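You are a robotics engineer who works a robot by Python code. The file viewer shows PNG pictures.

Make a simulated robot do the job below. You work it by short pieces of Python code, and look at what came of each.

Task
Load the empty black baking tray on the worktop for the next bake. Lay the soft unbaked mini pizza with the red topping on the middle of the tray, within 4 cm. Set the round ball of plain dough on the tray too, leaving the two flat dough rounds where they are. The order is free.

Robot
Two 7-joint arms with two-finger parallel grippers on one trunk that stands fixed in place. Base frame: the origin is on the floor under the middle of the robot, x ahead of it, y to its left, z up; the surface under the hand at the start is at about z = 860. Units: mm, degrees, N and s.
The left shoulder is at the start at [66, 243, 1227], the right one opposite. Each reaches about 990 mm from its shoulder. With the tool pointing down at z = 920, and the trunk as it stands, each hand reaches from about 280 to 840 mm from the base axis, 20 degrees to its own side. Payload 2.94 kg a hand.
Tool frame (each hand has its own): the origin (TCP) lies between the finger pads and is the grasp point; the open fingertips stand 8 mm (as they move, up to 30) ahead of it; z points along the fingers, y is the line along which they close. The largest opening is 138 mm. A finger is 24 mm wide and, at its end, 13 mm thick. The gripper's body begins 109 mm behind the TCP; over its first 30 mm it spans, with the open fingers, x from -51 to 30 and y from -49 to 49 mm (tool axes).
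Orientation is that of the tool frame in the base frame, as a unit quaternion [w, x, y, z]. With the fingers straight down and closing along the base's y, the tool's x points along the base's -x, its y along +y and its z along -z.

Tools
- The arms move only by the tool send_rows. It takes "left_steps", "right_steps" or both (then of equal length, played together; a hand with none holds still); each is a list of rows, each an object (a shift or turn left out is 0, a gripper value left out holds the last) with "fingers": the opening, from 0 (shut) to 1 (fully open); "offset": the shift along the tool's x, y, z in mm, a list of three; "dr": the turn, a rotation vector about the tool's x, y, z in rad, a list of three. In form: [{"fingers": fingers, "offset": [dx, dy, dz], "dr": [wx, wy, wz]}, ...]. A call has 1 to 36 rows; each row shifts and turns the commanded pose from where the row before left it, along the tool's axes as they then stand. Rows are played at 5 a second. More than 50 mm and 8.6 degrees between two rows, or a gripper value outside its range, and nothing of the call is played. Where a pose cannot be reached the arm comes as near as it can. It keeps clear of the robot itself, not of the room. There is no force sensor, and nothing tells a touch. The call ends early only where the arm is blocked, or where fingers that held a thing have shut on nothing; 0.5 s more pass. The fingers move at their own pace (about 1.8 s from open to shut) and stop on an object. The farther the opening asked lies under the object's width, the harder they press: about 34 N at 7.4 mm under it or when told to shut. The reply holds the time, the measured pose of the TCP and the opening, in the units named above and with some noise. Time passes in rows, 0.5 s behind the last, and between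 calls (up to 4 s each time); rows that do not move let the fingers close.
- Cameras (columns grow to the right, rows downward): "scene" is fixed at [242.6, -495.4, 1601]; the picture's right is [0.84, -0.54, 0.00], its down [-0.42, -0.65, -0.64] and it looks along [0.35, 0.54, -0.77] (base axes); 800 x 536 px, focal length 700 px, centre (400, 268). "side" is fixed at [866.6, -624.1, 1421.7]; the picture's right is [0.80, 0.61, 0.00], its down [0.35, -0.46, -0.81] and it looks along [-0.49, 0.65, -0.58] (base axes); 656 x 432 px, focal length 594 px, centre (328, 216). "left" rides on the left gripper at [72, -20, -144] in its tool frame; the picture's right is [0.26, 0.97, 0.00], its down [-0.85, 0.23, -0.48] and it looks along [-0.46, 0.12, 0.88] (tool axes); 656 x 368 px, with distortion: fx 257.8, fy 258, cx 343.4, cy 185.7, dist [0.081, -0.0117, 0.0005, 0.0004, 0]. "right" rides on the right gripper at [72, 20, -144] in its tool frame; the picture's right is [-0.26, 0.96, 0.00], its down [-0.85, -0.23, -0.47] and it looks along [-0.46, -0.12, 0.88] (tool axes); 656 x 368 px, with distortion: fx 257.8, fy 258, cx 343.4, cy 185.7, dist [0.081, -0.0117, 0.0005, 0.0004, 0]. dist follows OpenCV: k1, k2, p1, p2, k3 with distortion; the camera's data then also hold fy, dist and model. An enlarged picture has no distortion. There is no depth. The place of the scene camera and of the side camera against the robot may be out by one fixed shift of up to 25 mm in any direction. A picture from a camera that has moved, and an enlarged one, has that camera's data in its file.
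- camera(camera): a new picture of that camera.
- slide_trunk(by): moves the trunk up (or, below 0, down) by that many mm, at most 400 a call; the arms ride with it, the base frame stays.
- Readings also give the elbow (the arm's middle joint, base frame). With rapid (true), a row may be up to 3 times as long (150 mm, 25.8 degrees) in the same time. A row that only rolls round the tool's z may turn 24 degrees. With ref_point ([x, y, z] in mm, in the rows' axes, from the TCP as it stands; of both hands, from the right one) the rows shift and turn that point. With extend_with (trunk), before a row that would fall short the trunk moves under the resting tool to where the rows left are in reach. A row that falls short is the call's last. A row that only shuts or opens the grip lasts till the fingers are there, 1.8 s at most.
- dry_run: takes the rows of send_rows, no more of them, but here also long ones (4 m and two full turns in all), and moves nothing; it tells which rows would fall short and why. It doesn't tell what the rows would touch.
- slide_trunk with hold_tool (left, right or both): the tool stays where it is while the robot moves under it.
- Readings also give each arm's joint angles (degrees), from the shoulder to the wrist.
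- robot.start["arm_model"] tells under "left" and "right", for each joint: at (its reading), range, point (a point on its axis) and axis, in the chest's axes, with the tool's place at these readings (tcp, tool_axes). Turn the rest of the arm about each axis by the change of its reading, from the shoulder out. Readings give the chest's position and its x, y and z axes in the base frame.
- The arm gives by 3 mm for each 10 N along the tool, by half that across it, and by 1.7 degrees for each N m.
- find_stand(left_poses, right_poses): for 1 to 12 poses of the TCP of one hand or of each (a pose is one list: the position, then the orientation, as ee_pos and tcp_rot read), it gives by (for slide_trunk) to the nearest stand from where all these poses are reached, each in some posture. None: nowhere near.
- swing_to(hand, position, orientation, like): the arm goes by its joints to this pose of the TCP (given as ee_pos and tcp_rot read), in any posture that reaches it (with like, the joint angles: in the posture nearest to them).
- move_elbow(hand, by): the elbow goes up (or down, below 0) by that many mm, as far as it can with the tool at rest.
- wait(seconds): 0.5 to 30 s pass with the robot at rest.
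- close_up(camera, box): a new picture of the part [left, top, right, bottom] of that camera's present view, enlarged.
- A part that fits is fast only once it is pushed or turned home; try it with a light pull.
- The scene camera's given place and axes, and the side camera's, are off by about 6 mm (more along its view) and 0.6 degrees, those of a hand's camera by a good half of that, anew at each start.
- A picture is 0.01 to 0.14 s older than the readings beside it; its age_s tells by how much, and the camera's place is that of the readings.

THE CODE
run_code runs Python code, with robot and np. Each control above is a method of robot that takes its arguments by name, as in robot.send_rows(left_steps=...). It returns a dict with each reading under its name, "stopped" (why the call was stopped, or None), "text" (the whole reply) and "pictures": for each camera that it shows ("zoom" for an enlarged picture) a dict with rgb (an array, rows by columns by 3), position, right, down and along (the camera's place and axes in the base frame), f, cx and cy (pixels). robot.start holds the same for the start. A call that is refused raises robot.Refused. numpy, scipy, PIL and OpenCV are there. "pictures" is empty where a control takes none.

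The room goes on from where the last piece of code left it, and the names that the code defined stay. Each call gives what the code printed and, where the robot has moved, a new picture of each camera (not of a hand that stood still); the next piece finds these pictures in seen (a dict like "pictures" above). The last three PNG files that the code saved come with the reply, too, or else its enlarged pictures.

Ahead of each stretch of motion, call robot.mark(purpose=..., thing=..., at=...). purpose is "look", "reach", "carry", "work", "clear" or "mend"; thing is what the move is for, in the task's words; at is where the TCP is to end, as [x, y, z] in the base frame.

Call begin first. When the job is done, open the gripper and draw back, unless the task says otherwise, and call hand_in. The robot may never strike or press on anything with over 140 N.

Request:
begin()

```text
The code runs in /workdir/runs/start0.
clock: 0.0
left_ee_pos: [647.8, 149.3, 1109.2]
left_tcp_rot: [0.001, 0.0, 1.0, 0.0]
left_grip_width: 137.9
left_joint angles: [82.4, 42.1, -44.4, 89.6, 86.7, -115.2, 62.2]
left_elbow: [414.7, 380.2, 1222.1]
right_ee_pos: [577.5, -325.9, 1192.6]
right_tcp_rot: [0.001, 0.0, 1.0, 0.0]
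right_grip_width: 138.1
right_joint angles: [90.8, 71.2, -57.3, 77.3, -81.9, 111.8, -150.9]
right_elbow: [313.8, -510.9, 1319.7]
trunk travel left (down, up): [-382.0, 352.0]
chest position: [23.9, 1.1, 1212.5]
chest axes: [[0.9978, -0.0002, -0.0661], [0.0002, 1.0, 0.0001], [0.0661, -0.0002, 0.9978]]
at 0 s; pictures: scene, right, left, side
```

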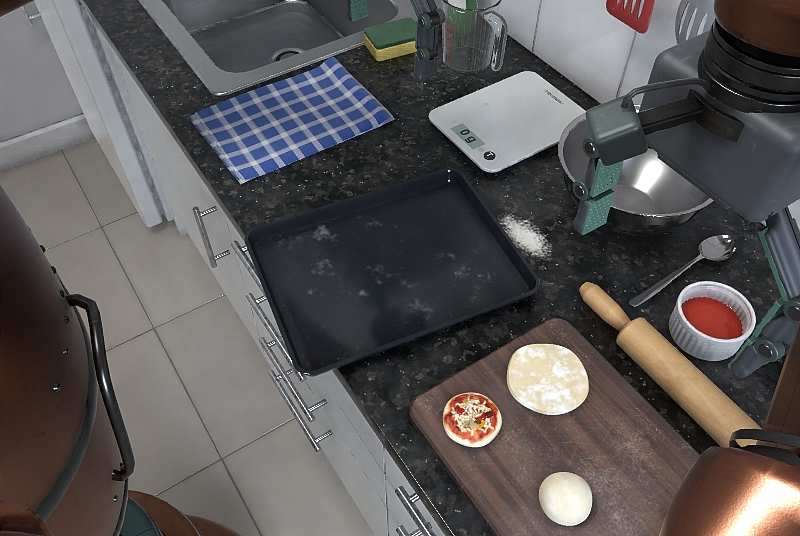

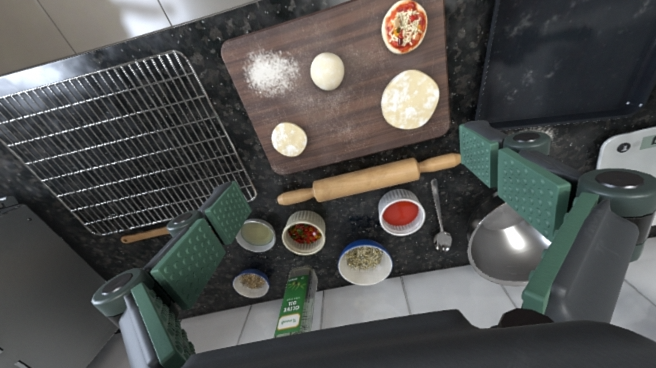

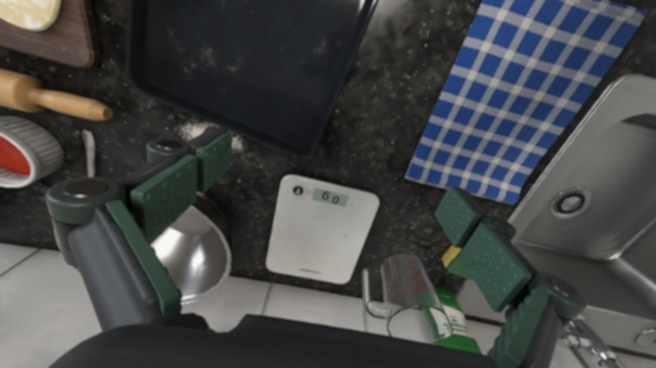

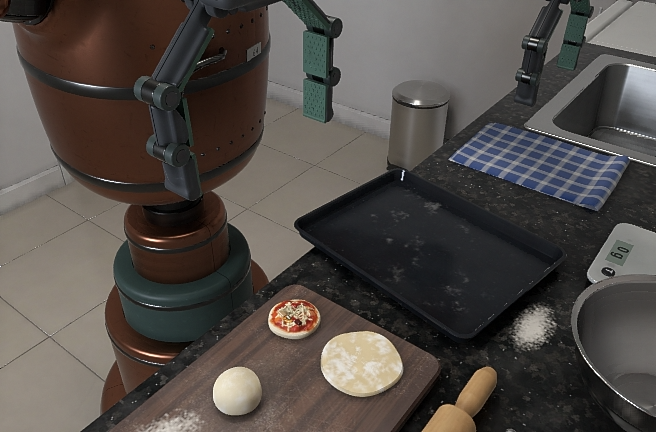

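```python
print(robot.start.keys())
for k,p in robot.start['pictures'].items():
    print(k,{a:b for a,b in p.items() if a!='rgb'})
print(robot.start['arm_model'])
z1=robot.close_up(camera='scene',box=[420,330,620,536])
z2=robot.close_up(camera='side',box=[195,280,415,425])
z3=robot.close_up(camera='right',box=[290,0,460,140])
for z in (z1,z2,z3): print({a:b for a,b in z['pictures']['zoom'].items() if a!='rgb'},z['pictures']['zoom']['rgb'].shape)
```

```text
dict_keys(['stopped', 'text', 'clock', 'left_ee_pos', 'left_tcp_rot', 'left_grip_width', 'left_joint angles', 'left_elbow', 'right_ee_pos', 'right_tcp_rot', 'right_grip_width', 'right_joint angles', 'right_elbow', 'trunk travel left (down, up)', 'chest position', 'chest axes', 'pictures', 'arm_model'])
scene {'position': array([ 242.6, -495.4, 1601. ]), 'right': array([ 0.8398, -0.5428,  0.    ]), 'down': array([-0.4182, -0.6471, -0.6375]), 'along': array([ 0.346 ,  0.5354, -0.7705]), 'f': 700.4, 'cx': 400.0, 'cy': 268.0, 'age_s': 0.107}
right {'position': array([ 505.2, -307.2, 1337.5]), 'right': array([ 0.2614,  0.9652, -0.0015]), 'down': array([ 0.8495, -0.2293,  0.4751]), 'along': array([ 0.4582, -0.1255, -0.88  ]), 'f': 257.8, 'cx': 343.4, 'cy': 185.7, 'fy': 258.0, 'dist': array([ 0.081 , -0.0117,  0.0005,  0.0004,  0.    ]), 'model': 'radial', 'age_s': 0.109}
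left {'position': array([ 574.9,  129. , 1253.5]), 'right': array([-2.635e-01,  9.647e-01, -7.000e-04]), 'down': array([0.8485, 0.2321, 0.4755]), 'along': array([ 0.4589,  0.1247, -0.8797]), 'f': 257.8, 'cx': 343.4, 'cy': 185.7, 'fy': 258.0, 'dist': array([ 0.081 , -0.0117,  0.0005,  0.0004,  0.    ]), 'model': 'radial', 'age_s': 0.094}
side {'position': array([ 866.6, -624.1, 1421.7]), 'right': array([0.7955, 0.6059, 0.    ]), 'down': array([ 0.3511, -0.461 , -0.815 ]), 'along': array([-0.4938,  0.6483, -0.5795]), 'f': 593.5, 'cx': 328.0, 'cy': 216.0, 'age_s': 0.097}
{'left': {'at': [82.39, 42.12, -44.39, 89.62, 86.71, -115.17, 62.22], 'range': [[-66.0, 170.0], [-23.0, 147.0], [-147.0, 147.0], [2.0, 144.0], [-164.0, 164.0], [-115.0, 115.0], [-172.0, 172.0]], 'point': [[19.5, 175.1, 0.1], [41.2, 243.5, 18.2], [142.1, 292.7, 19.4], [390.0, 382.0, 36.3], [461.8, 307.5, 86.6], [611.9, 149.8, 196.7], [615.5, 149.8, 141.8]], 'axis': [[0.0001, -0.9554, -0.2954], [0.132, -0.2928, 0.947], [-0.8989, -0.4381, -0.0102], [0.2063, -0.4025, -0.8919], [-0.3927, 0.8008, -0.4522], [-0.8829, -0.4659, -0.0583], [-0.0659, 0.0001, 0.9978]], 'slides': [False, False, False, False, False, False, False], 'tcp': [628.8, 149.8, -59.8], 'tool_axes': [[-0.9978, 0.0003, -0.0659], [0.0003, 1.0, -0.0001], [0.0659, -0.0001, -0.9978]]}, 'right': {'at': [90.81, 71.21, -57.27, 77.35, -81.93, 111.84, -150.93], 'range': [[-66.0, 170.0], [-23.0, 147.0], [-147.0, 147.0], [2.0, 144.0], [-164.0, 164.0], [-115.0, 115.0], [-172.0, 172.0]], 'point': [[19.5, -174.8, 0.1], [41.4, -242.2, 21.3], [107.3, -328.7, 49.1], [282.6, -510.5, 126.0], [382.9, -489.0, 178.0], [535.7, -325.8, 275.8], [539.3, -325.8, 220.9]], 'axis': [[-0.0001, -0.9553, 0.2957], [0.0146, -0.2956, -0.9552], [0.5873, -0.7706, 0.2475], [-0.4497, -0.0565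, 0.8914], [0.7852, 0.4506, 0.4248], [-0.4846, 0.8742, -0.0315], [0.0656, 0.0005, -0.9978]], 'slides': [False, False, False, False, False, False, False], 'tcp': [552.6, -325.7, 19.3], 'tool_axes': [[-0.9978, 0.0004, -0.0656], [0.0003, 1.0, 0.0005], [0.0656, 0.0005, -0.9978]]}}
{'position': array([ 242.6, -495.4, 1601. ]), 'right': array([ 0.8398, -0.5428,  0.    ]), 'down': array([-0.4182, -0.6471, -0.6375]), 'along': array([ 0.346 ,  0.5354, -0.7705]), 'f': 1822.5, 'cx': 87.8, 'cy': -161.3, 'age_s': 0.107} (536, 800, 3)
{'position': array([ 866.6, -624.1, 1421.7]), 'right': array([0.7955, 0.6059, 0.    ]), 'down': array([ 0.3511, -0.461 , -0.815 ]), 'along': array([-0.4938,  0.6483, -0.5795]), 'f': 1768.1, 'cx': 396.5, 'cy': -190.7, 'age_s': 0.097} (432, 656, 3)
{'position': array([ 505.2, -307.2, 1337.5]), 'right': array([ 0.2614,  0.9652, -0.0015]), 'down': array([ 0.8495, -0.2293,  0.4751]), 'along': array([ 0.4582, -0.1255, -0.88  ]), 'f': 716.9, 'cx': 242.5, 'cy': 497.7, 'age_s': 0.109} (373, 656, 3)
at 0 s; pictures: 002_zoom.png, 003_zoom.png, 004_zoom.png
```

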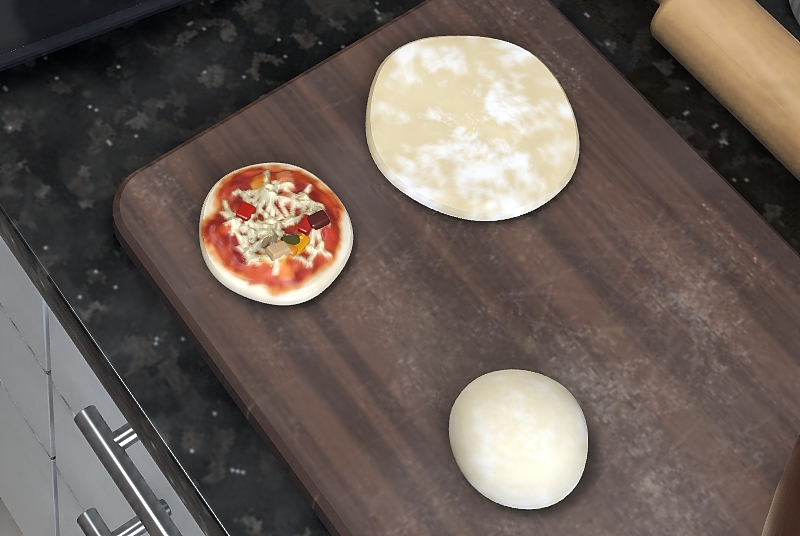

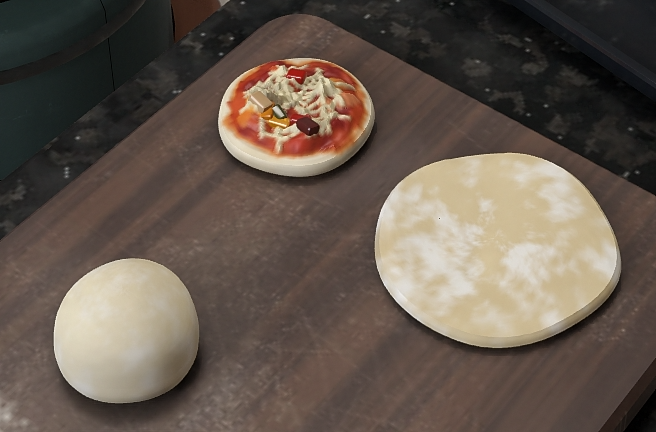

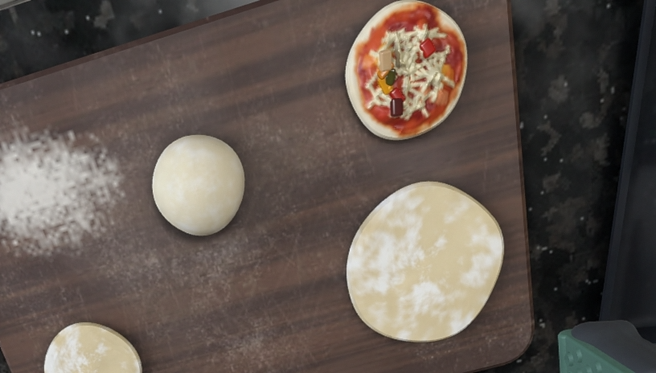

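```python
import cv2
from scipy.spatial.transform import Rotation as Rot
def ray(p,u,v):
    if 'dist' in p:
        K=np.array([[p['f'],0,p['cx']],[0,p['fy'],p['cy']],[0,0,1]])
        x,y=cv2.undistortPoints(np.array([[[u,v]]],float),K,np.array(p['dist']))[0,0]
    else: x,y=(u-p['cx'])/p['f'],(v-p['cy'])/p['f']
    d=x*p['right']+y*p['down']+p['along']
    return np.array(p['position']),d/np.linalg.norm(d)
def onz(p,u,v,z):
    o,d=ray(p,u,v); return o+d*(z-o[2])/d[2]
def tri(*obs):
    A=np.zeros((3,3));b=np.zeros(3);R=[]
    for p,u,v in obs:
        o,d=ray(p,u,v);M=np.eye(3)-np.outer(d,d);A+=M;b+=M@o;R.append((o,M))
    x=np.linalg.solve(A,b)
    return x.round(1),[round(float(np.linalg.norm(M@(x-o))),1) for o,M in R]
def proj(p,X):
    d=np.array(X,float)-p['position'];c=np.array([d@p['right'],d@p['down'],d@p['along']])
    if 'dist' in p:
        K=np.array([[p['f'],0,p['cx']],[0,p['fy'],p['cy']],[0,0,1]])
        return cv2.projectPoints(c[None],np.zeros(3),np.zeros(3),K,np.array(p['dist']))[0][0,0]
    return np.array([p['cx']+p['f']*c[0]/c[2],p['cy']+p['f']*c[1]/c[2]])
a,b,c=[z['pictures']['zoom'] for z in (z1,z2,z3)]
S=robot.start['pictures']
for n,(pa,pb,pc) in dict(red=((245,210),(296,73),(428,47)),dark=((319,218),(308,123),(397,107)),tan=((278,248),(260,98),(386,58)),ball=((519,439),(126,330),(198,185)),flat=((474,126),(497,245),(425,263))).items():
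    print(n,tri((a,*pa),(b,*pb),(c,*pc)),tri((a,*pa),(b,*pb)),tri((a,*pa),(c,*pc)),tri((b,*pb),(c,*pc)))
t1=robot.close_up(camera='scene',box=[230,150,560,390])['pictures']['zoom']
t2=robot.close_up(camera='side',box=[280,155,580,350])['pictures']['zoom']
t3=robot.close_up(camera='side',box=[240,285,350,357])['pictures']['zoom']
```

```text
red (array([ 502.3, -212.2,  895.3]), [3.8, 2.7, 5.5]) (array([ 502.9, -216.7,  897.8]), [0.0, 0.0]) (array([ 503.9, -209.8,  891.2]), [4.5, 4.5]) (array([ 500. , -208.4,  891.1]), [3.5, 3.5])
dark (array([ 525.8, -232.7,  896.4]), [4.2, 2.6, 5.8]) (array([ 526.6, -237.5,  899.4]), [0.1, 0.1]) (array([ 527.5, -230.5,  892.2]), [4.8, 4.8]) (array([ 523.3, -228.7,  891.7]), [3.3, 3.3])
tan (array([ 502. , -235. ,  898.2]), [4.3, 2.6, 5.9]) (array([ 502.9, -239.8,  901.2]), [0.2, 0.2]) (array([ 503.4, -233. ,  894.6]), [4.9, 4.9]) (array([ 499.1, -230.9,  893.2]), [3.4, 3.4])
ball (array([ 535.5, -349.4,  888.2]), [5.9, 2.7, 6.9]) (array([ 536.6, -354.6,  893.7]), [1.0, 1.0]) (array([ 539.1, -347.9,  877.5]), [5.8, 5.8]) (array([ 532.7, -345.6,  883.5]), [3.6, 3.6])
flat (array([ 616.6, -227.9,  881.8]), [6.2, 2.2, 7.2]) (array([ 618.3, -234.1,  886.7]), [0.2, 0.2]) (array([ 616.8, -227.2,  883. ]), [6.6, 6.6]) (array([ 613.8, -222.1,  874.1]), [2.7, 2.7])
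at 0 s; pictures: 005_zoom.png, 006_zoom.png, 007_zoom.png
```

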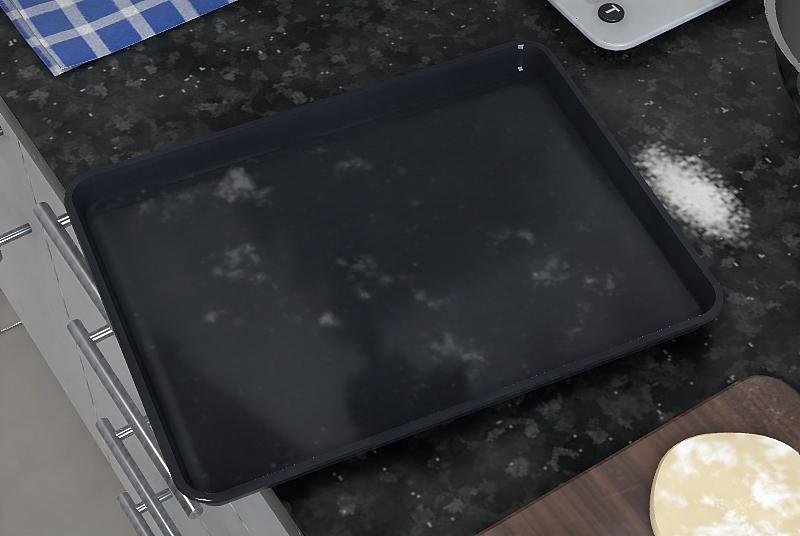

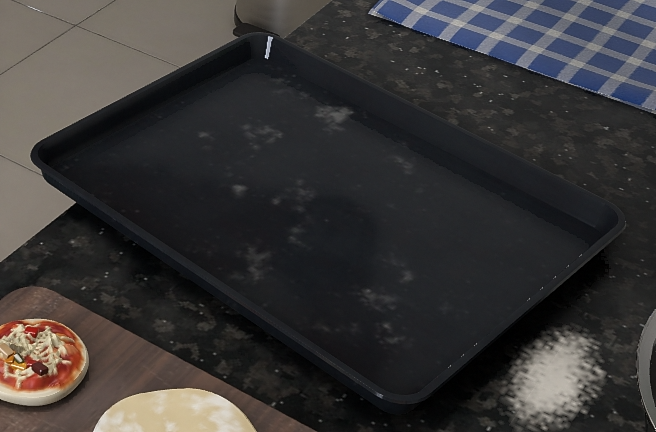

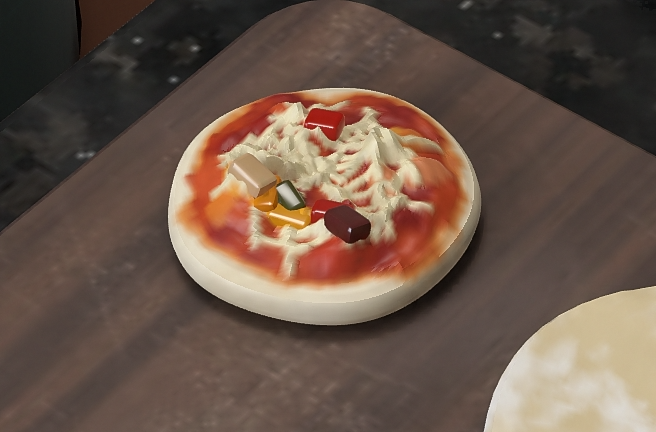

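```python
for n,(pa,pb) in dict(s1=((329,319),(239,189)),s2=((237,182),(335,115)),s3=((211,317),(204,136)),s4=((548,272),(376,298)),flour=((693,193),(555,380))).items():
    print(n,tri((t1,*pa),(t2,*pb)))
for n,(pa,pb) in dict(c1=((69,187),(262,33)),c2=((538,43),(626,216)),c3=((721,312),(402,404)),c4=((196,503),(32,152))).items():
    print(n,tri((t1,*pa),(t2,*pb)))
l1=robot.close_up(camera='left',box=[0,0,400,225])['pictures']['zoom']
r1=robot.close_up(camera='right',box=[380,0,656,260])['pictures']['zoom']
s1=robot.close_up(camera='scene',box=[400,60,800,380])['pictures']['zoom']
```

```text
s1 (array([507.3,   3.3, 867.8]), [1.2, 1.2])
s2 (array([514.5, 128.9, 866.1]), [2.6, 2.6])
s3 (array([450.3,  44.6, 865.1]), [1.0, 1.0])
s4 (array([636.2, -39. , 868.6]), [1.8, 1.8])
flour (array([751.9, -35.8, 866.4]), [2.4, 2.4])
c1 (array([420.3, 171.5, 881.8]), [0.1, 0.1])
c2 (array([737.1, 113.2, 886.7]), [2.3, 2.3])
c3 (array([ 694.8, -126.4,  884.7]), [0.6, 0.6])
c4 (array([380.5, -72.3, 885.2]), [1.6, 1.6])
at 0 s; pictures: 008_zoom.png, 009_zoom.png, 010_zoom.png
```

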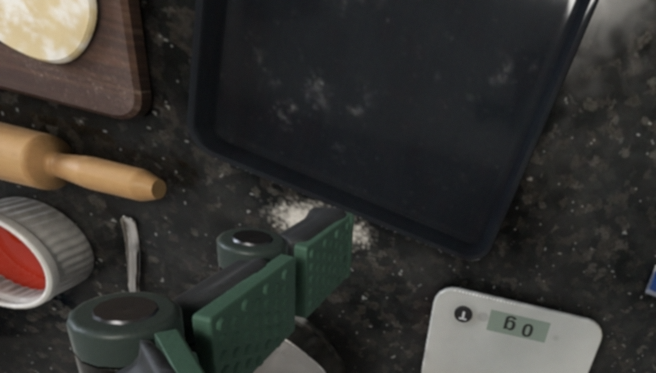

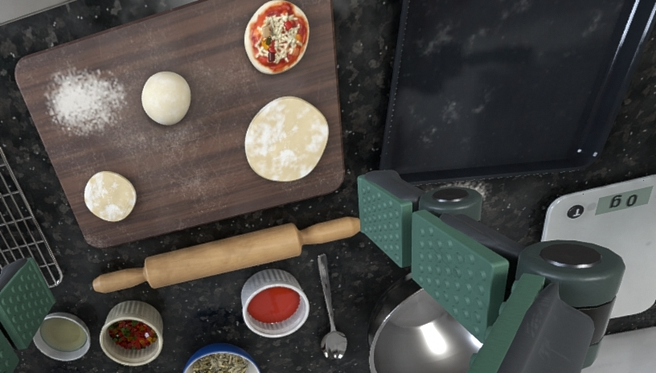

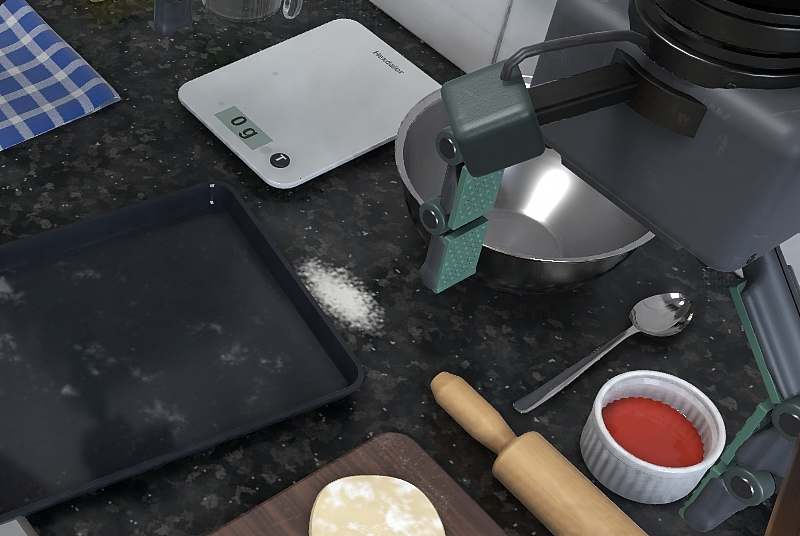

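```python
print('T btn',tri((l1,463,314),(r1,575,212)),tri((s1,280,160),(S['side'],608.5,272)))
print('spoon end',tri((l1,126,217),(r1,322,255)),tri((l1,126,217),(r1,322,255),(s1,518,408)))
print('tray stain',tri((l1,316,93),(t1,548,272)), onz(l1,316,93,862))
print('board corner',tri((l1,144,110),(r1,339,188)))
print('c2',onz(l1,482,259,880),'c3',onz(l1,192,142,880))
for z in (875,880,885,890):
  print(z)
  print(' pizza scene',[onz(a,*q,z).round(0) for q in [(199,225),(353,240),(275,163),(280,304)]])
  print(' pizza right',[onz(c,*q,z).round(0) for q in [(346,75),(467,60),(410,0),(395,139)]])
for p,ctr,w in((a,(519,439),139),(b,(126,330),145),(c,(198,185),93)):
    X=np.array([535,-348,890]); print(w*((X-p['position'])@p['along'])/p['f'])
```

```text
T btn (array([793. , 111.8, 888.2]), [0.1, 0.1]) (array([798. , 111.9, 883.9]), [3.6, 3.6])
spoon end (array([ 782.8, -194.5,  871.8]), [1.4, 1.4]) (array([ 786.7, -197.6,  869.2]), [0.7, 5.3, 5.8])
tray stain (array([638.2, -36.9, 868.3]), [0.6, 0.6]) [639.76977087 -39.8314789  862.        ]
board corner (array([ 688.1, -165.4,  874.7]), [2.3, 2.3])
c2 [736.90332196 117.58269943 880.        ] c3 [ 699.34636567 -126.82609411  880.        ]
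875
 pizza scene [array([ 490., -203.,  875.]), array([ 542., -245.,  875.]), array([ 537., -196.,  875.]), array([ 498., -252.,  875.])]
 pizza right [array([ 503., -248.,  875.]), array([ 514., -182.,  875.]), array([ 478., -208.,  875.]), array([ 542., -227.,  875.])]
880
 pizza scene [array([ 488., -205.,  880.]), array([ 540., -247.,  880.]), array([ 534., -198.,  880.]), array([ 496., -254.,  880.])]
 pizza right [array([ 503., -248.,  880.]), array([ 514., -183.,  880.]), array([ 479., -209.,  880.]), array([ 542., -228.,  880.])]
885
 pizza scene [array([ 487., -207.,  885.]), array([ 538., -249.,  885.]), array([ 532., -200.,  885.]), array([ 494., -255.,  885.])]
 pizza right [array([ 503., -249.,  885.]), array([ 513., -185.,  885.]), array([ 479., -210.,  885.]), array([ 541., -228.,  885.])]
890
 pizza scene [array([ 485., -209.,  890.]), array([ 536., -250.,  890.]), array([ 530., -202.,  890.]), array([ 492., -257.,  890.])]
 pizza right [array([ 503., -250.,  890.]), array([ 513., -186.,  890.]), array([ 479., -211.,  890.]), array([ 541., -229.,  890.])]
55.51716133882029
53.376324698829265
53.52134562700517
at 0 s; pictures: none, as the robot has not moved
```

```python
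from scipy.interpolate import CubicSpline, PchipInterpolator
def q2R(q): return Rot.from_quat([q[1],q[2],q[3],q[0]])
cmd={'p':np.array(robot.start['right_ee_pos'],float),'R':q2R(robot.start['right_tcp_rot']),'g':1.0}
def rows_from(pts,Rs=None,gs=None):
    p=cmd['p'].copy();R=cmd['R'];rows=[]
    for i,q in enumerate(pts):
        Rn=R if Rs is None else Rs[i]
        r={'offset':[float(x) for x in R.inv().apply(np.array(q)-p)],'dr':[float(x) for x in (R.inv()*Rn).as_rotvec()]}
        if gs is not None and gs[i] is not None: r['fingers']=float(gs[i])
        rows.append(r);p=np.array(q,float);R=Rn
    return rows
route=[(535,-347,975),(535,-347,910),(535,-347,965),(640,-25,965),(640,-25,897),(640,-25,965),(510,-220,960),(510,-220,903),(510,-220,950),(558,22,950),(558,22,890),(558,22,960),(540,-150,1050)]
r=robot.dry_run(right_steps=rows_from(route));print(r['text'])
f1=robot.close_up(camera='side',box=[120,0,420,210])['pictures']['zoom']
f2=robot.close_up(camera='side',box=[185,355,295,427])['pictures']['zoom']
```

```text
every row is in reach
at 0 s; pictures: scene, side, 012_zoom.png, 013_zoom.png
```

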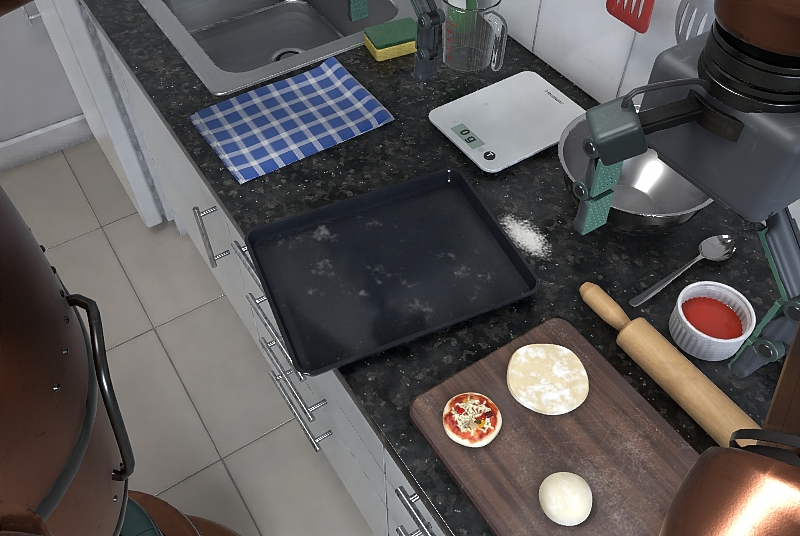

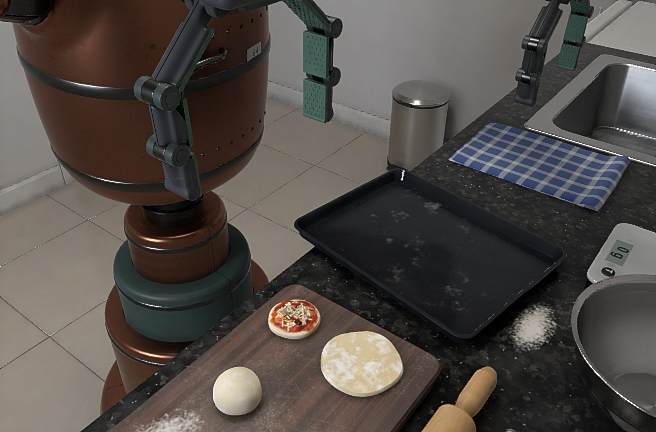

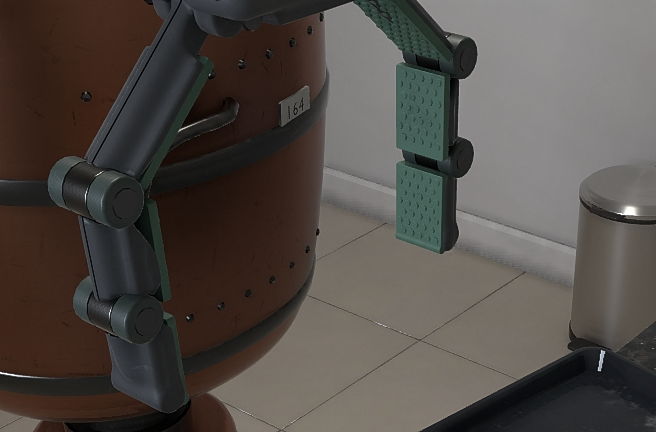

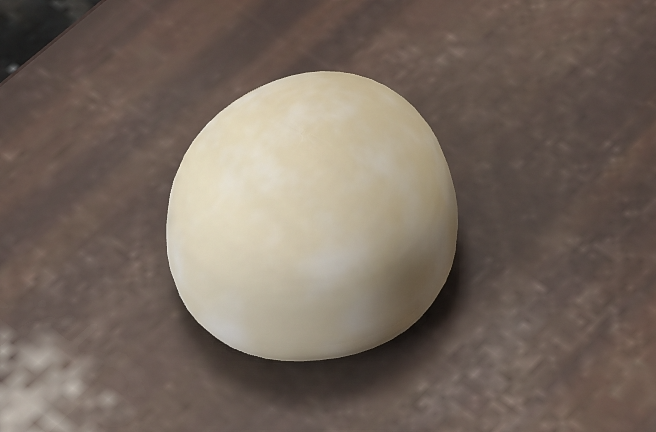

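```python
def path(way,vmax=40,blend=30,nmin=3):
    P=[cmd['p'].copy()]+[np.array(w,float) for w in way]
    D=[P[0]]
    for i in range(1,len(P)-1):
        u=P[i-1]-P[i];v=P[i+1]-P[i];lu,lv=np.linalg.norm(u),np.linalg.norm(v)
        A=P[i]+u/lu*min(blend,lu*.5);B=P[i]+v/lv*min(blend,lv*.5)
        for t in np.linspace(0,1,20): D.append((1-t)**2*A+2*t*(1-t)*P[i]+t*t*B)
    D.append(P[-1]);D=np.array(D)
    s=np.r_[0,np.cumsum(np.linalg.norm(np.diff(D,axis=0),axis=1))]
    n=max(nmin,int(np.ceil(s[-1]*1.57/vmax)))
    ss=s[-1]*(1-np.cos(np.pi*np.arange(1,n+1)/n))/2
    return np.stack([np.interp(ss,s,D[:,k]) for k in range(3)],1),ss/s[-1]
def go(way,g=None,Rend=None,**k):
    pts,fr=path(way,**k)
    Rs=None
    if Rend is not None:
        w=(cmd['R'].inv()*Rend).as_rotvec();Rs=[cmd['R']*Rot.from_rotvec(w*f) for f in fr]
    gs=None if g is None else [g/138]*len(pts)
    r=robot.send_rows(right_steps=rows_from(pts,Rs,gs))
    cmd['p']=pts[-1].copy()
    if Rend is not None: cmd['R']=Rend
    print(r['text']);return r
robot.mark(purpose='reach',thing='round ball of plain dough',at=[535,-347,910])
r=go([(535,-347,1020),(535,-347,965)],g=80,blend=60)
P1=r['pictures']
print(P1.keys())
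```

```text
clock: 2.5
left_ee_pos: [647.7, 149.7, 1109.4]
left_tcp_rot: [0.001, 0.0, 1.0, 0.0]
left_grip_width: 137.9
left_joint angles: [82.4, 42.2, -44.4, 89.6, 86.8, -115.2, 62.2]
left_elbow: [414.7, 380.2, 1222.1]
right_ee_pos: [533.0, -347.5, 964.5]
right_tcp_rot: [-0.002, 0.0, 1.0, 0.0]
right_grip_width: 79.8
right_joint angles: [69.2, 78.5, -64.0, 96.1, -86.5, 86.2, -147.0]
right_elbow: [262.7, -564.7, 1245.1]
right joints allow a turn about the tool's z of: [320.0, -20.0]
trunk travel left (down, up): [-382.0, 352.0]
chest position: [24.0, 1.1, 1212.1]
chest axes: [[0.9978, 0.0, -0.0662], [0.0, 1.0, 0.0002], [0.0662, -0.0002, 0.9978]]
dict_keys([])
at 3 s; pictures: scene, right, side
```

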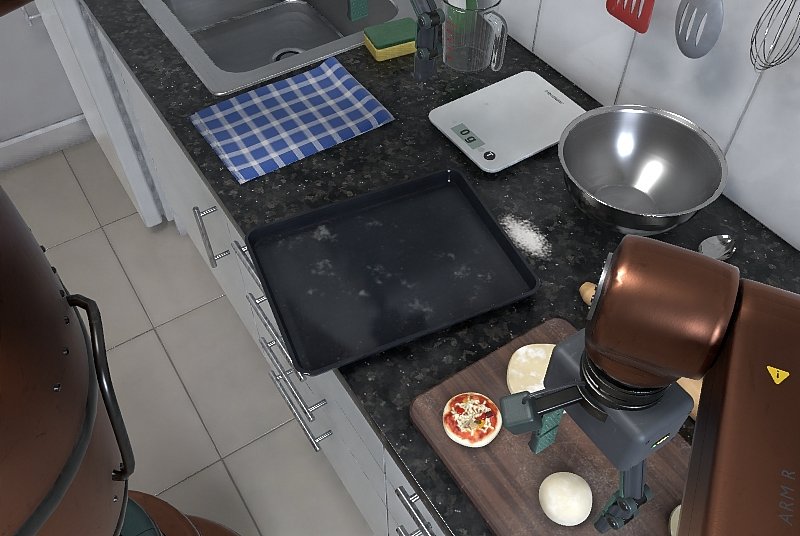

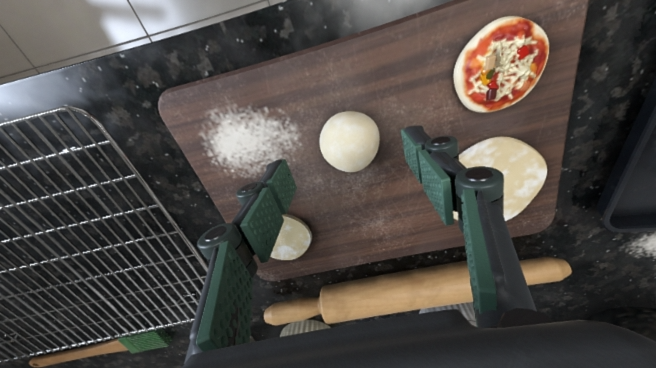

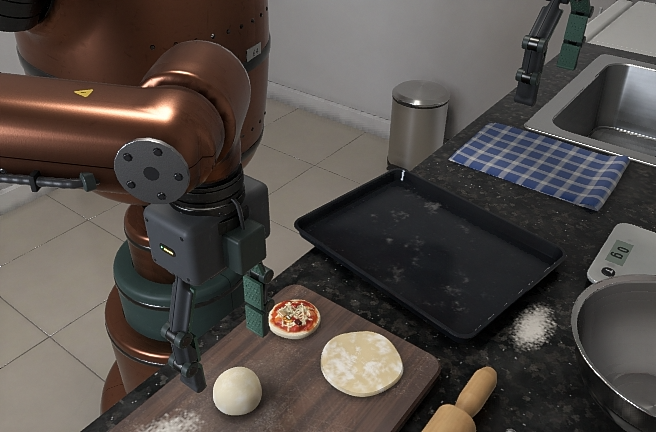

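```python
P1=dict(seen)
def zoom(cam,box): return robot.close_up(camera=cam,box=box)['pictures']['zoom']
g1=zoom('side',[150,280,370,425]);g2=zoom('scene',[430,385,655,536]);g3=zoom('right',[250,10,570,200])
print(P1['right']['position'],g3['position'])
```

```text
[ 462.8 -327.1 1109.6] [ 462.8 -327.1 1109.6]
at 3 s; pictures: 017_zoom.png, 018_zoom.png, 019_zoom.png
```

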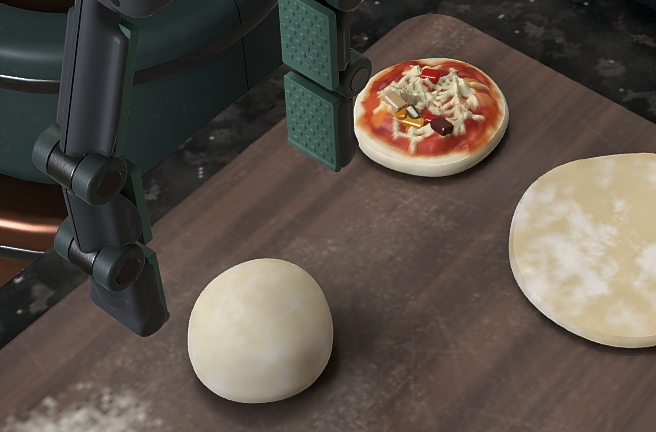

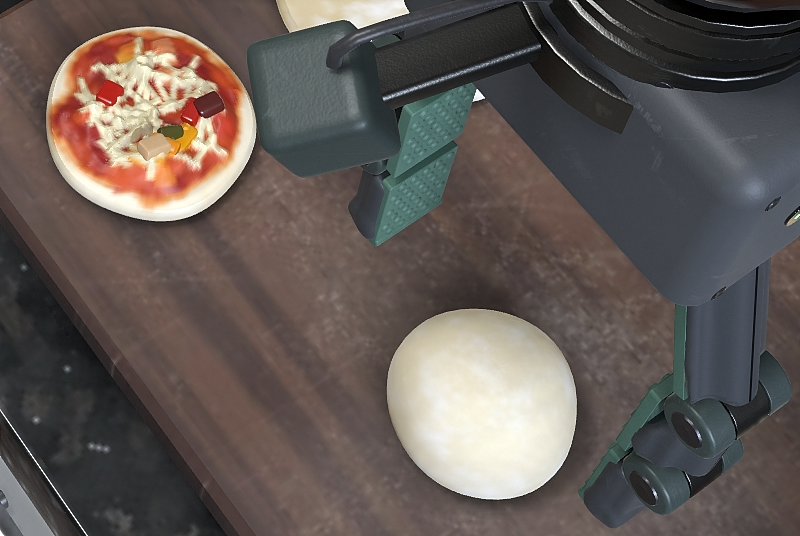

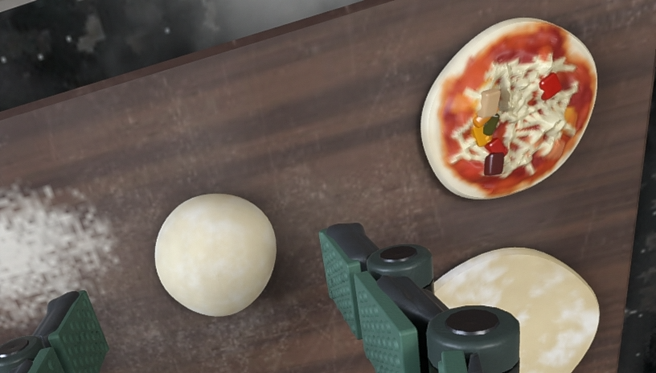

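```python
from scipy.optimize import least_squares
names=['scene','side','right','left']
def corr(p,cam,x):
    i=names.index(cam);e=x[6*i:6*i+6]
    A=np.stack([p['right'],p['down'],p['along']],1)
    q=dict(p);q['position']=p['position']+A@e[:3]+(x[24:27] if i<2 else 0)
    A2=A@Rot.from_rotvec(np.radians(e[3:])).as_matrix()
    q['right'],q['down'],q['along']=A2.T
    return q
feat={
 'red':[('scene',a,245,210),('side',b,296,73),('right',c,428,47),('right',g3,550,85)],
 'dark':[('scene',a,319,218),('side',b,308,123),('right',c,397,107),('right',g3,495,163)],
 'tan':[('scene',a,278,248),('side',b,260,98),('right',c,386,58),('right',g3,491,100)],
 'ball':[('scene',a,519,439),('side',b,126,330),('right',c,198,185),('right',g3,216,255)],
 'T':[('left',l1,463,314),('right',r1,575,212),('scene',s1,280,160),('side',S['side'],608.5,272)],
 'spoon':[('left',l1,126,217),('right',r1,322,255),('scene',s1,518,408)],
 's1':[('scene',t1,329,319),('side',t2,239,189)],
 's2':[('scene',t1,237,182),('side',t2,335,115)],
 's3':[('scene',t1,211,317),('side',t2,204,136)],
 's4':[('scene',t1,548,272),('side',t2,376,298),('left',l1,316,93)],
}
T0=np.array([577.5,-325.9,1192.6]);T1=np.array([535,-347,964.7])
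pads=[(0,-1,1,'side',f1,396,238),(0,1,1,'side',f1,441,253),(0,-1,1,'scene',s1,436,293),(0,1,1,'scene',s1,476,272),(0,-1,1,'right',r1,358,177),(0,1,1,'right',r1,362,231),(0,-1,-1,'right',S['right'],234,180),(0,-1,-1,'scene',s1,680,512),(0,1,-1,'side',f1,190,400),
(1,-1,1,'side',g1,288,141),(1,1,1,'side',g1,336,171),(1,-1,1,'scene',g2,376,246),(1,1,1,'scene',g2,442,204),(1,-1,1,'right',g3,319,233),(1,1,1,'right',g3,329,294),(1,-1,-1,'scene',g2,578,492),(1,-1,-1,'right',g3,85,290),(1,1,-1,'right',g3,108,347),(1,1,-1,'side',g1,169,315)]
def BA():
    fk=list(feat)
    x0=np.r_[np.zeros(27),24,12,np.concatenate([tri(*[o[1:] for o in feat[k]])[0] for k in fk])]
    def res(x):
        r=list(x[:27]/np.r_[[4,4,7,.5,.5,.5]*2,[2.5,2.5,4,.3,.3,.3]*2,[12]*3]);r.append((x[28]-12)/.7)
        for j,k in enumerate(fk):
            X=x[29+3*j:32+3*j]
            for cam,p,u,v in feat[k]: r+=list((proj(corr(p,cam,x),X)-[u,v])/(3 if k in('ball','s2','s4','spoon') else 1.5))
        for t,sx,sy,cam,p,u,v in pads:
            X=(T0+[sx*x[28],sy*69,-8]) if t==0 else (T1+[sx*x[28],sy*40,-x[27]])
            r+=list((proj(corr(p,cam,x),X)-[u,v])/2.5)
        return np.array(r)
    o=least_squares(res,x0);x=o.x
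    sd=np.sqrt(np.diag(np.linalg.inv(o.jac.T@o.jac)))
    print('rms',np.sqrt(np.mean(o.fun**2)),'tip',x[27],sd[27],x[28]);print(x[:24].reshape(4,6).round(2),x[24:27])
    for j,k in enumerate(fk): print(k,x[29+3*j:32+3*j].round(1),sd[29+3*j:32+3*j].round(1))
    return x
X=BA()
C=lambda p,cam:corr(p,cam,X)
cs=[tri((C(t1,'scene'),*pa),(C(t2,'side'),*pb)) for pa,pb in [((69,187),(262,33)),((538,43),(626,216)),((721,312),(402,404)),((196,503),(32,152))]]
print(cs,np.mean([q[0] for q in cs],0))
```

```text
rms 0.43318914328740105 tip 26.309154477807812 1.1469290175398208 11.735172921097671
[[ 1.85 -0.87 11.94 -0.08  0.06  0.19]
 [-2.78 -1.62  0.55  0.04  0.14 -0.59]
 [-1.44  1.76  7.5  -0.17  0.1  -0.18]
 [ 0.98  0.33  0.81 -0.06  0.1   0.05]] [  3.53301516   7.42674725 -11.09313898]
red [ 507.5 -209.8  890.2] [0.6 0.8 1.7]
dark [ 530.6 -229.8  891.2] [0.6 0.7 1.6]
tan [ 507.  -232.1  893. ] [0.5 0.7 1.6]
ball [ 540.7 -345.   883.8] [0.8 0.7 2. ]
T [798.9 113.4 879.5] [2.2 2.7 3. ]
spoon [ 787.4 -196.8  866.3] [3.  2.2 4.2]
s1 [512.1   6.1 863.2] [1.3 2.2 2.7]
s2 [519.4 128.7 863.2] [2.1 4.2 4.3]
s3 [456.2  46.1 861.3] [1.4 2.5 3. ]
s4 [639.2 -35.6 864.1] [1.6 2.2 2.9]
[(array([426.9, 169. , 879.6]), [1.2, 1.2]), (array([738.6, 114.6, 882.5]), [1.1, 1.1]), (array([ 697.2, -119.6,  877.1]), [1.2, 1.2]), (array([387.2, -68.6, 880. ]), [1.4, 1.4])] [562.475  23.85  879.8  ]
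at 3 s; pictures: none, as the robot has not moved
```

```python
from PIL import Image
def ortho(p,xr,yr,z,res=0.5):
    xs=np.arange(*xr,res);ys=np.arange(*yr,res)
    XX,YY=np.meshgrid(xs,ys,indexing='ij')
    d=np.stack([XX,YY,np.full_like(XX,z)],-1)-p['position']
    w=d@p['along'];u=p['cx']+p['f']*(d@p['right'])/w;v=p['cy']+p['f']*(d@p['down'])/w
    return cv2.remap(np.asarray(p['rgb']),u.astype('f'),v.astype('f'),cv2.INTER_LINEAR)
def hp(im):
    g=im.astype('f').mean(2);return cv2.GaussianBlur(g,(0,0),1.5)-cv2.GaussianBlur(g,(0,0),8)
V={'scene':C(a,'scene'),'side':C(b,'side'),'r0':C(c,'right'),'r1':C(g3,'right')}
for k1,k2 in [('scene','side'),('side','r1'),('scene','r1'),('side','r0'),('scene','r0')]:
    sc=[]
    zs=np.arange(860,890,.5)
    for z in zs:
        A,B=[hp(ortho(V[k],(480,540),(-310,-268),z)) for k in (k1,k2)]
        sc.append(np.corrcoef(A.ravel(),B.ravel())[0,1])
    print(k1,k2,zs[np.argmax(sc)],max(sc))
def mask(p,seed):
    im=np.asarray(p['rgb']).astype(int)
    m=((im[...,0]>150)|((im[...,1]>112)&(im[...,0]-im[...,2]>22))).astype('u1')
    m=cv2.morphologyEx(m,cv2.MORPH_OPEN,np.ones((3,3),'u1'))
    cs,_=cv2.findContours(m,cv2.RETR_EXTERNAL,cv2.CHAIN_APPROX_NONE)
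    cs=[q for q in cs if cv2.pointPolygonTest(cv2.convexHull(q),tuple(map(float,seed)),False)>0]
    h=cv2.convexHull(max(cs,key=cv2.contourArea));o=np.zeros_like(m);cv2.fillConvexPoly(o,h,1);return o
def hull(V,ctr,zs):
    Ms={k:dict(p,rgb=mask(p,proj(p,ctr))*255) for k,p in V.items()}
    for z in zs:
        o=np.all([ortho(p,(ctr[0]-50,ctr[0]+50),(ctr[1]-50,ctr[1]+50),z)>127 for p in Ms.values()],0)
        if o.any():
            i,j=np.nonzero(o);print(z,'x',ctr[0]-50+i.min()*.5,ctr[0]-50+i.max()*.5,'y',ctr[1]-50+j.min()*.5,ctr[1]-50+j.max()*.5,'d',round(2*np.sqrt(o.sum()*.25/np.pi),1))
hull(V,(540,-345,886),range(860,920,4));hull(V,(515,-220,882),range(866,896,2))
Image.fromarray(np.hstack([ortho(p,(460,600),(-390,-170),881,.6) for p in V.values()])).save('o.png')
```

```text
scene side 874.5 0.939359021185284
side r1 875.0 0.9260523541402548
scene r1 873.0 0.9948016398742168
side r0 875.0 0.9626205244140666
scene r0 874.5 0.9836486012266642
860 x 522.0 552.0 y -363.0 -318.5 d 36.1
864 x 520.5 554.5 y -365.0 -318.5 d 39.4
868 x 519.5 556.5 y -366.5 -318.5 d 42.6
872 x 517.5 559.0 y -368.5 -318.5 d 45.7
876 x 516.5 561.0 y -370.5 -318.5 d 48.6
880 x 515.0 563.5 y -371.5 -318.0 d 51.0
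884 x 514.5 565.0 y -371.5 -318.0 d 51.8
888 x 514.5 566.0 y -371.0 -318.5 d 51.9
892 x 516.0 565.5 y -370.0 -319.5 d 50.5
896 x 518.5 564.0 y -369.5 -322.0 d 46.8
900 x 521.0 562.5 y -368.5 -324.5 d 42.9
904 x 524.0 560.5 y -367.5 -326.5 d 38.7
908 x 526.5 558.5 y -367.0 -329.0 d 34.5
912 x 529.5 556.5 y -366.0 -331.5 d 29.9
916 x 532.0 554.5 y -365.5 -334.0 d 25.2
866 x 487.0 538.0 y -245.0 -184.0 d 56.4
868 x 486.0 539.5 y -246.5 -184.5 d 57.8
870 x 485.5 540.5 y -247.5 -185.0 d 59.2
872 x 485.0 541.5 y -249.0 -185.5 d 60.6
874 x 484.5 543.0 y -250.5 -186.0 d 62.0
876 x 483.5 544.0 y -251.5 -187.0 d 63.1
878 x 483.5 545.5 y -252.5 -187.5 d 63.6
880 x 483.0 546.5 y -253.0 -188.5 d 63.7
882 x 483.5 547.0 y -253.5 -190.0 d 63.0
884 x 485.0 546.5 y -253.5 -191.5 d 61.3
886 x 486.5 545.5 y -254.0 -193.5 d 59.4
888 x 488.0 544.5 y -254.5 -195.0 d 57.5
890 x 489.5 544.0 y -254.5 -196.5 d 55.7
892 x 491.0 543.0 y -254.5 -198.5 d 53.7
894 x 492.0 542.5 y -255.0 -200.5 d 51.8
at 3 s; pictures: o.png
```

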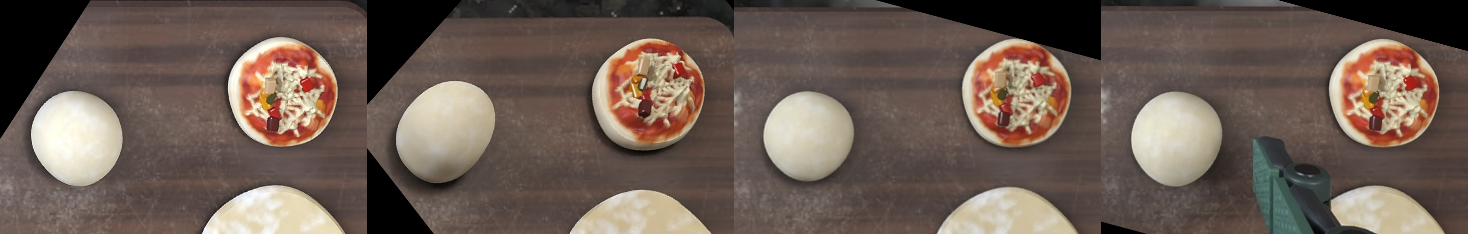

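```python
robot.mark(purpose='reach',thing='round ball of plain dough',at=[540,-345,907])
pts,_=path([(540,-345,940),(540,-345,907)],vmax=20)
rows=rows_from(pts)+[{'fingers':48.5/138}]
r=robot.send_rows(right_steps=rows);cmd['p']=pts[-1].copy();print(r['text'])
h1=zoom('side',[170,325,330,430]);h2=zoom('right',[260,100,460,240])
```

```text
clock: 4.6
left_ee_pos: [647.7, 149.8, 1109.4]
left_tcp_rot: [0.0, 0.0, 1.0, 0.0]
left_grip_width: 137.9
left_joint angles: [82.4, 42.2, -44.4, 89.6, 86.8, -115.2, 62.2]
left_elbow: [414.7, 380.2, 1222.1]
right_ee_pos: [538.5, -345.0, 906.6]
right_tcp_rot: [-0.002, 0.0, 1.0, 0.0]
right_grip_width: 48.8
right_joint angles: [65.1, 75.4, -65.7, 94.2, -90.2, 81.3, -147.1]
right_elbow: [271.9, -559.9, 1221.2]
right joints allow a turn about the tool's z of: [320.0, -20.0]
trunk travel left (down, up): [-382.0, 352.0]
chest position: [23.9, 1.1, 1212.1]
chest axes: [[0.9978, 0.0, -0.0662], [0.0, 1.0, 0.0002], [0.0662, -0.0002, 0.9978]]
at 5 s; pictures: scene, right, side, 021_zoom.png, 022_zoom.png
```

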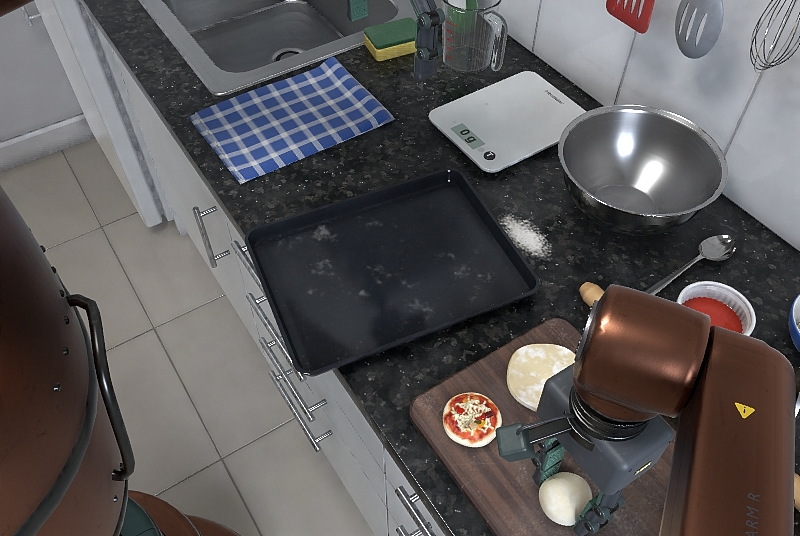

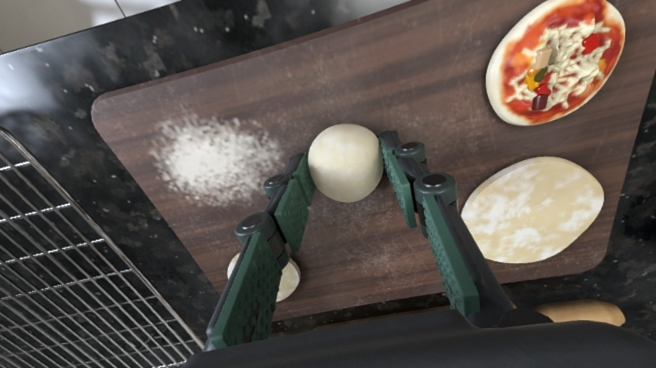

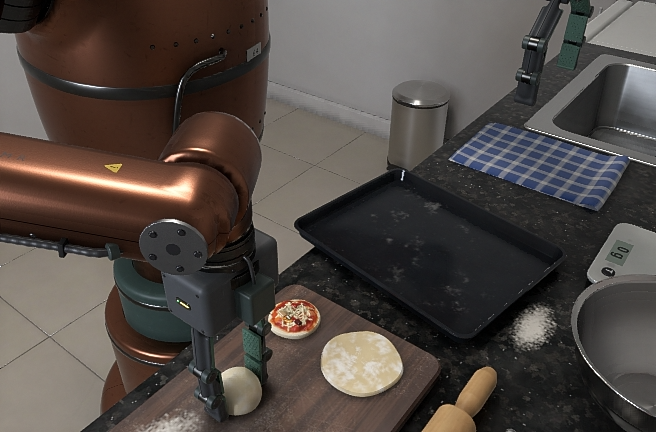

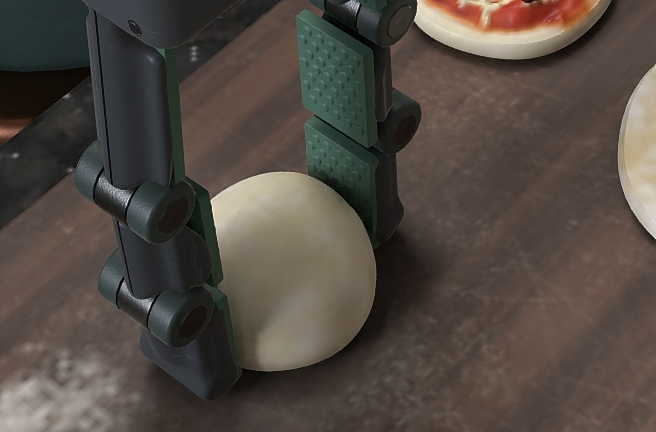

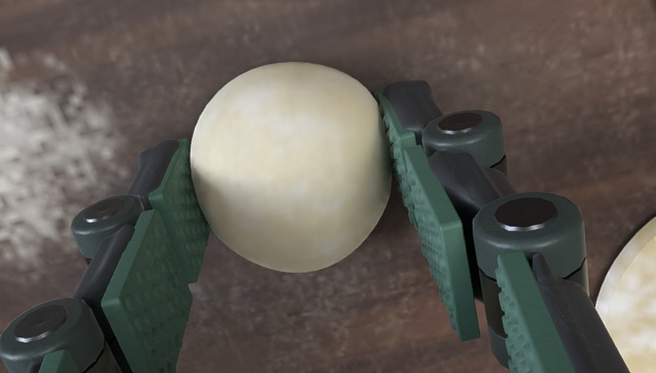

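```python
robot.mark(purpose='carry',thing='round ball of plain dough',at=[645,-25,896])
r=go([(540,-345,935)],vmax=15)
h3=zoom('side',[170,325,330,430]);h4=zoom('right',[260,100,460,240])
```

```text
clock: 5.9
left_ee_pos: [647.7, 149.7, 1109.3]
left_tcp_rot: [0.0, 0.0, 1.0, 0.0]
left_grip_width: 137.9
left_joint angles: [82.4, 42.1, -44.4, 89.6, 86.8, -115.2, 62.2]
left_elbow: [414.7, 380.2, 1222.1]
right_ee_pos: [538.9, -344.5, 935.4]
right_tcp_rot: [-0.002, 0.0, 1.0, 0.0]
right_grip_width: 48.8
right_joint angles: [67.0, 76.5, -64.5, 94.8, -88.6, 83.9, -147.1]
right_elbow: [270.7, -556.8, 1231.4]
right joints allow a turn about the tool's z of: [320.0, -20.0]
trunk travel left (down, up): [-382.0, 352.0]
chest position: [24.0, 1.1, 1212.1]
chest axes: [[0.9978, 0.0, -0.0663], [0.0, 1.0, 0.0002], [0.0663, -0.0002, 0.9978]]
at 6 s; pictures: scene, right, side, 025_zoom.png, 026_zoom.png
```

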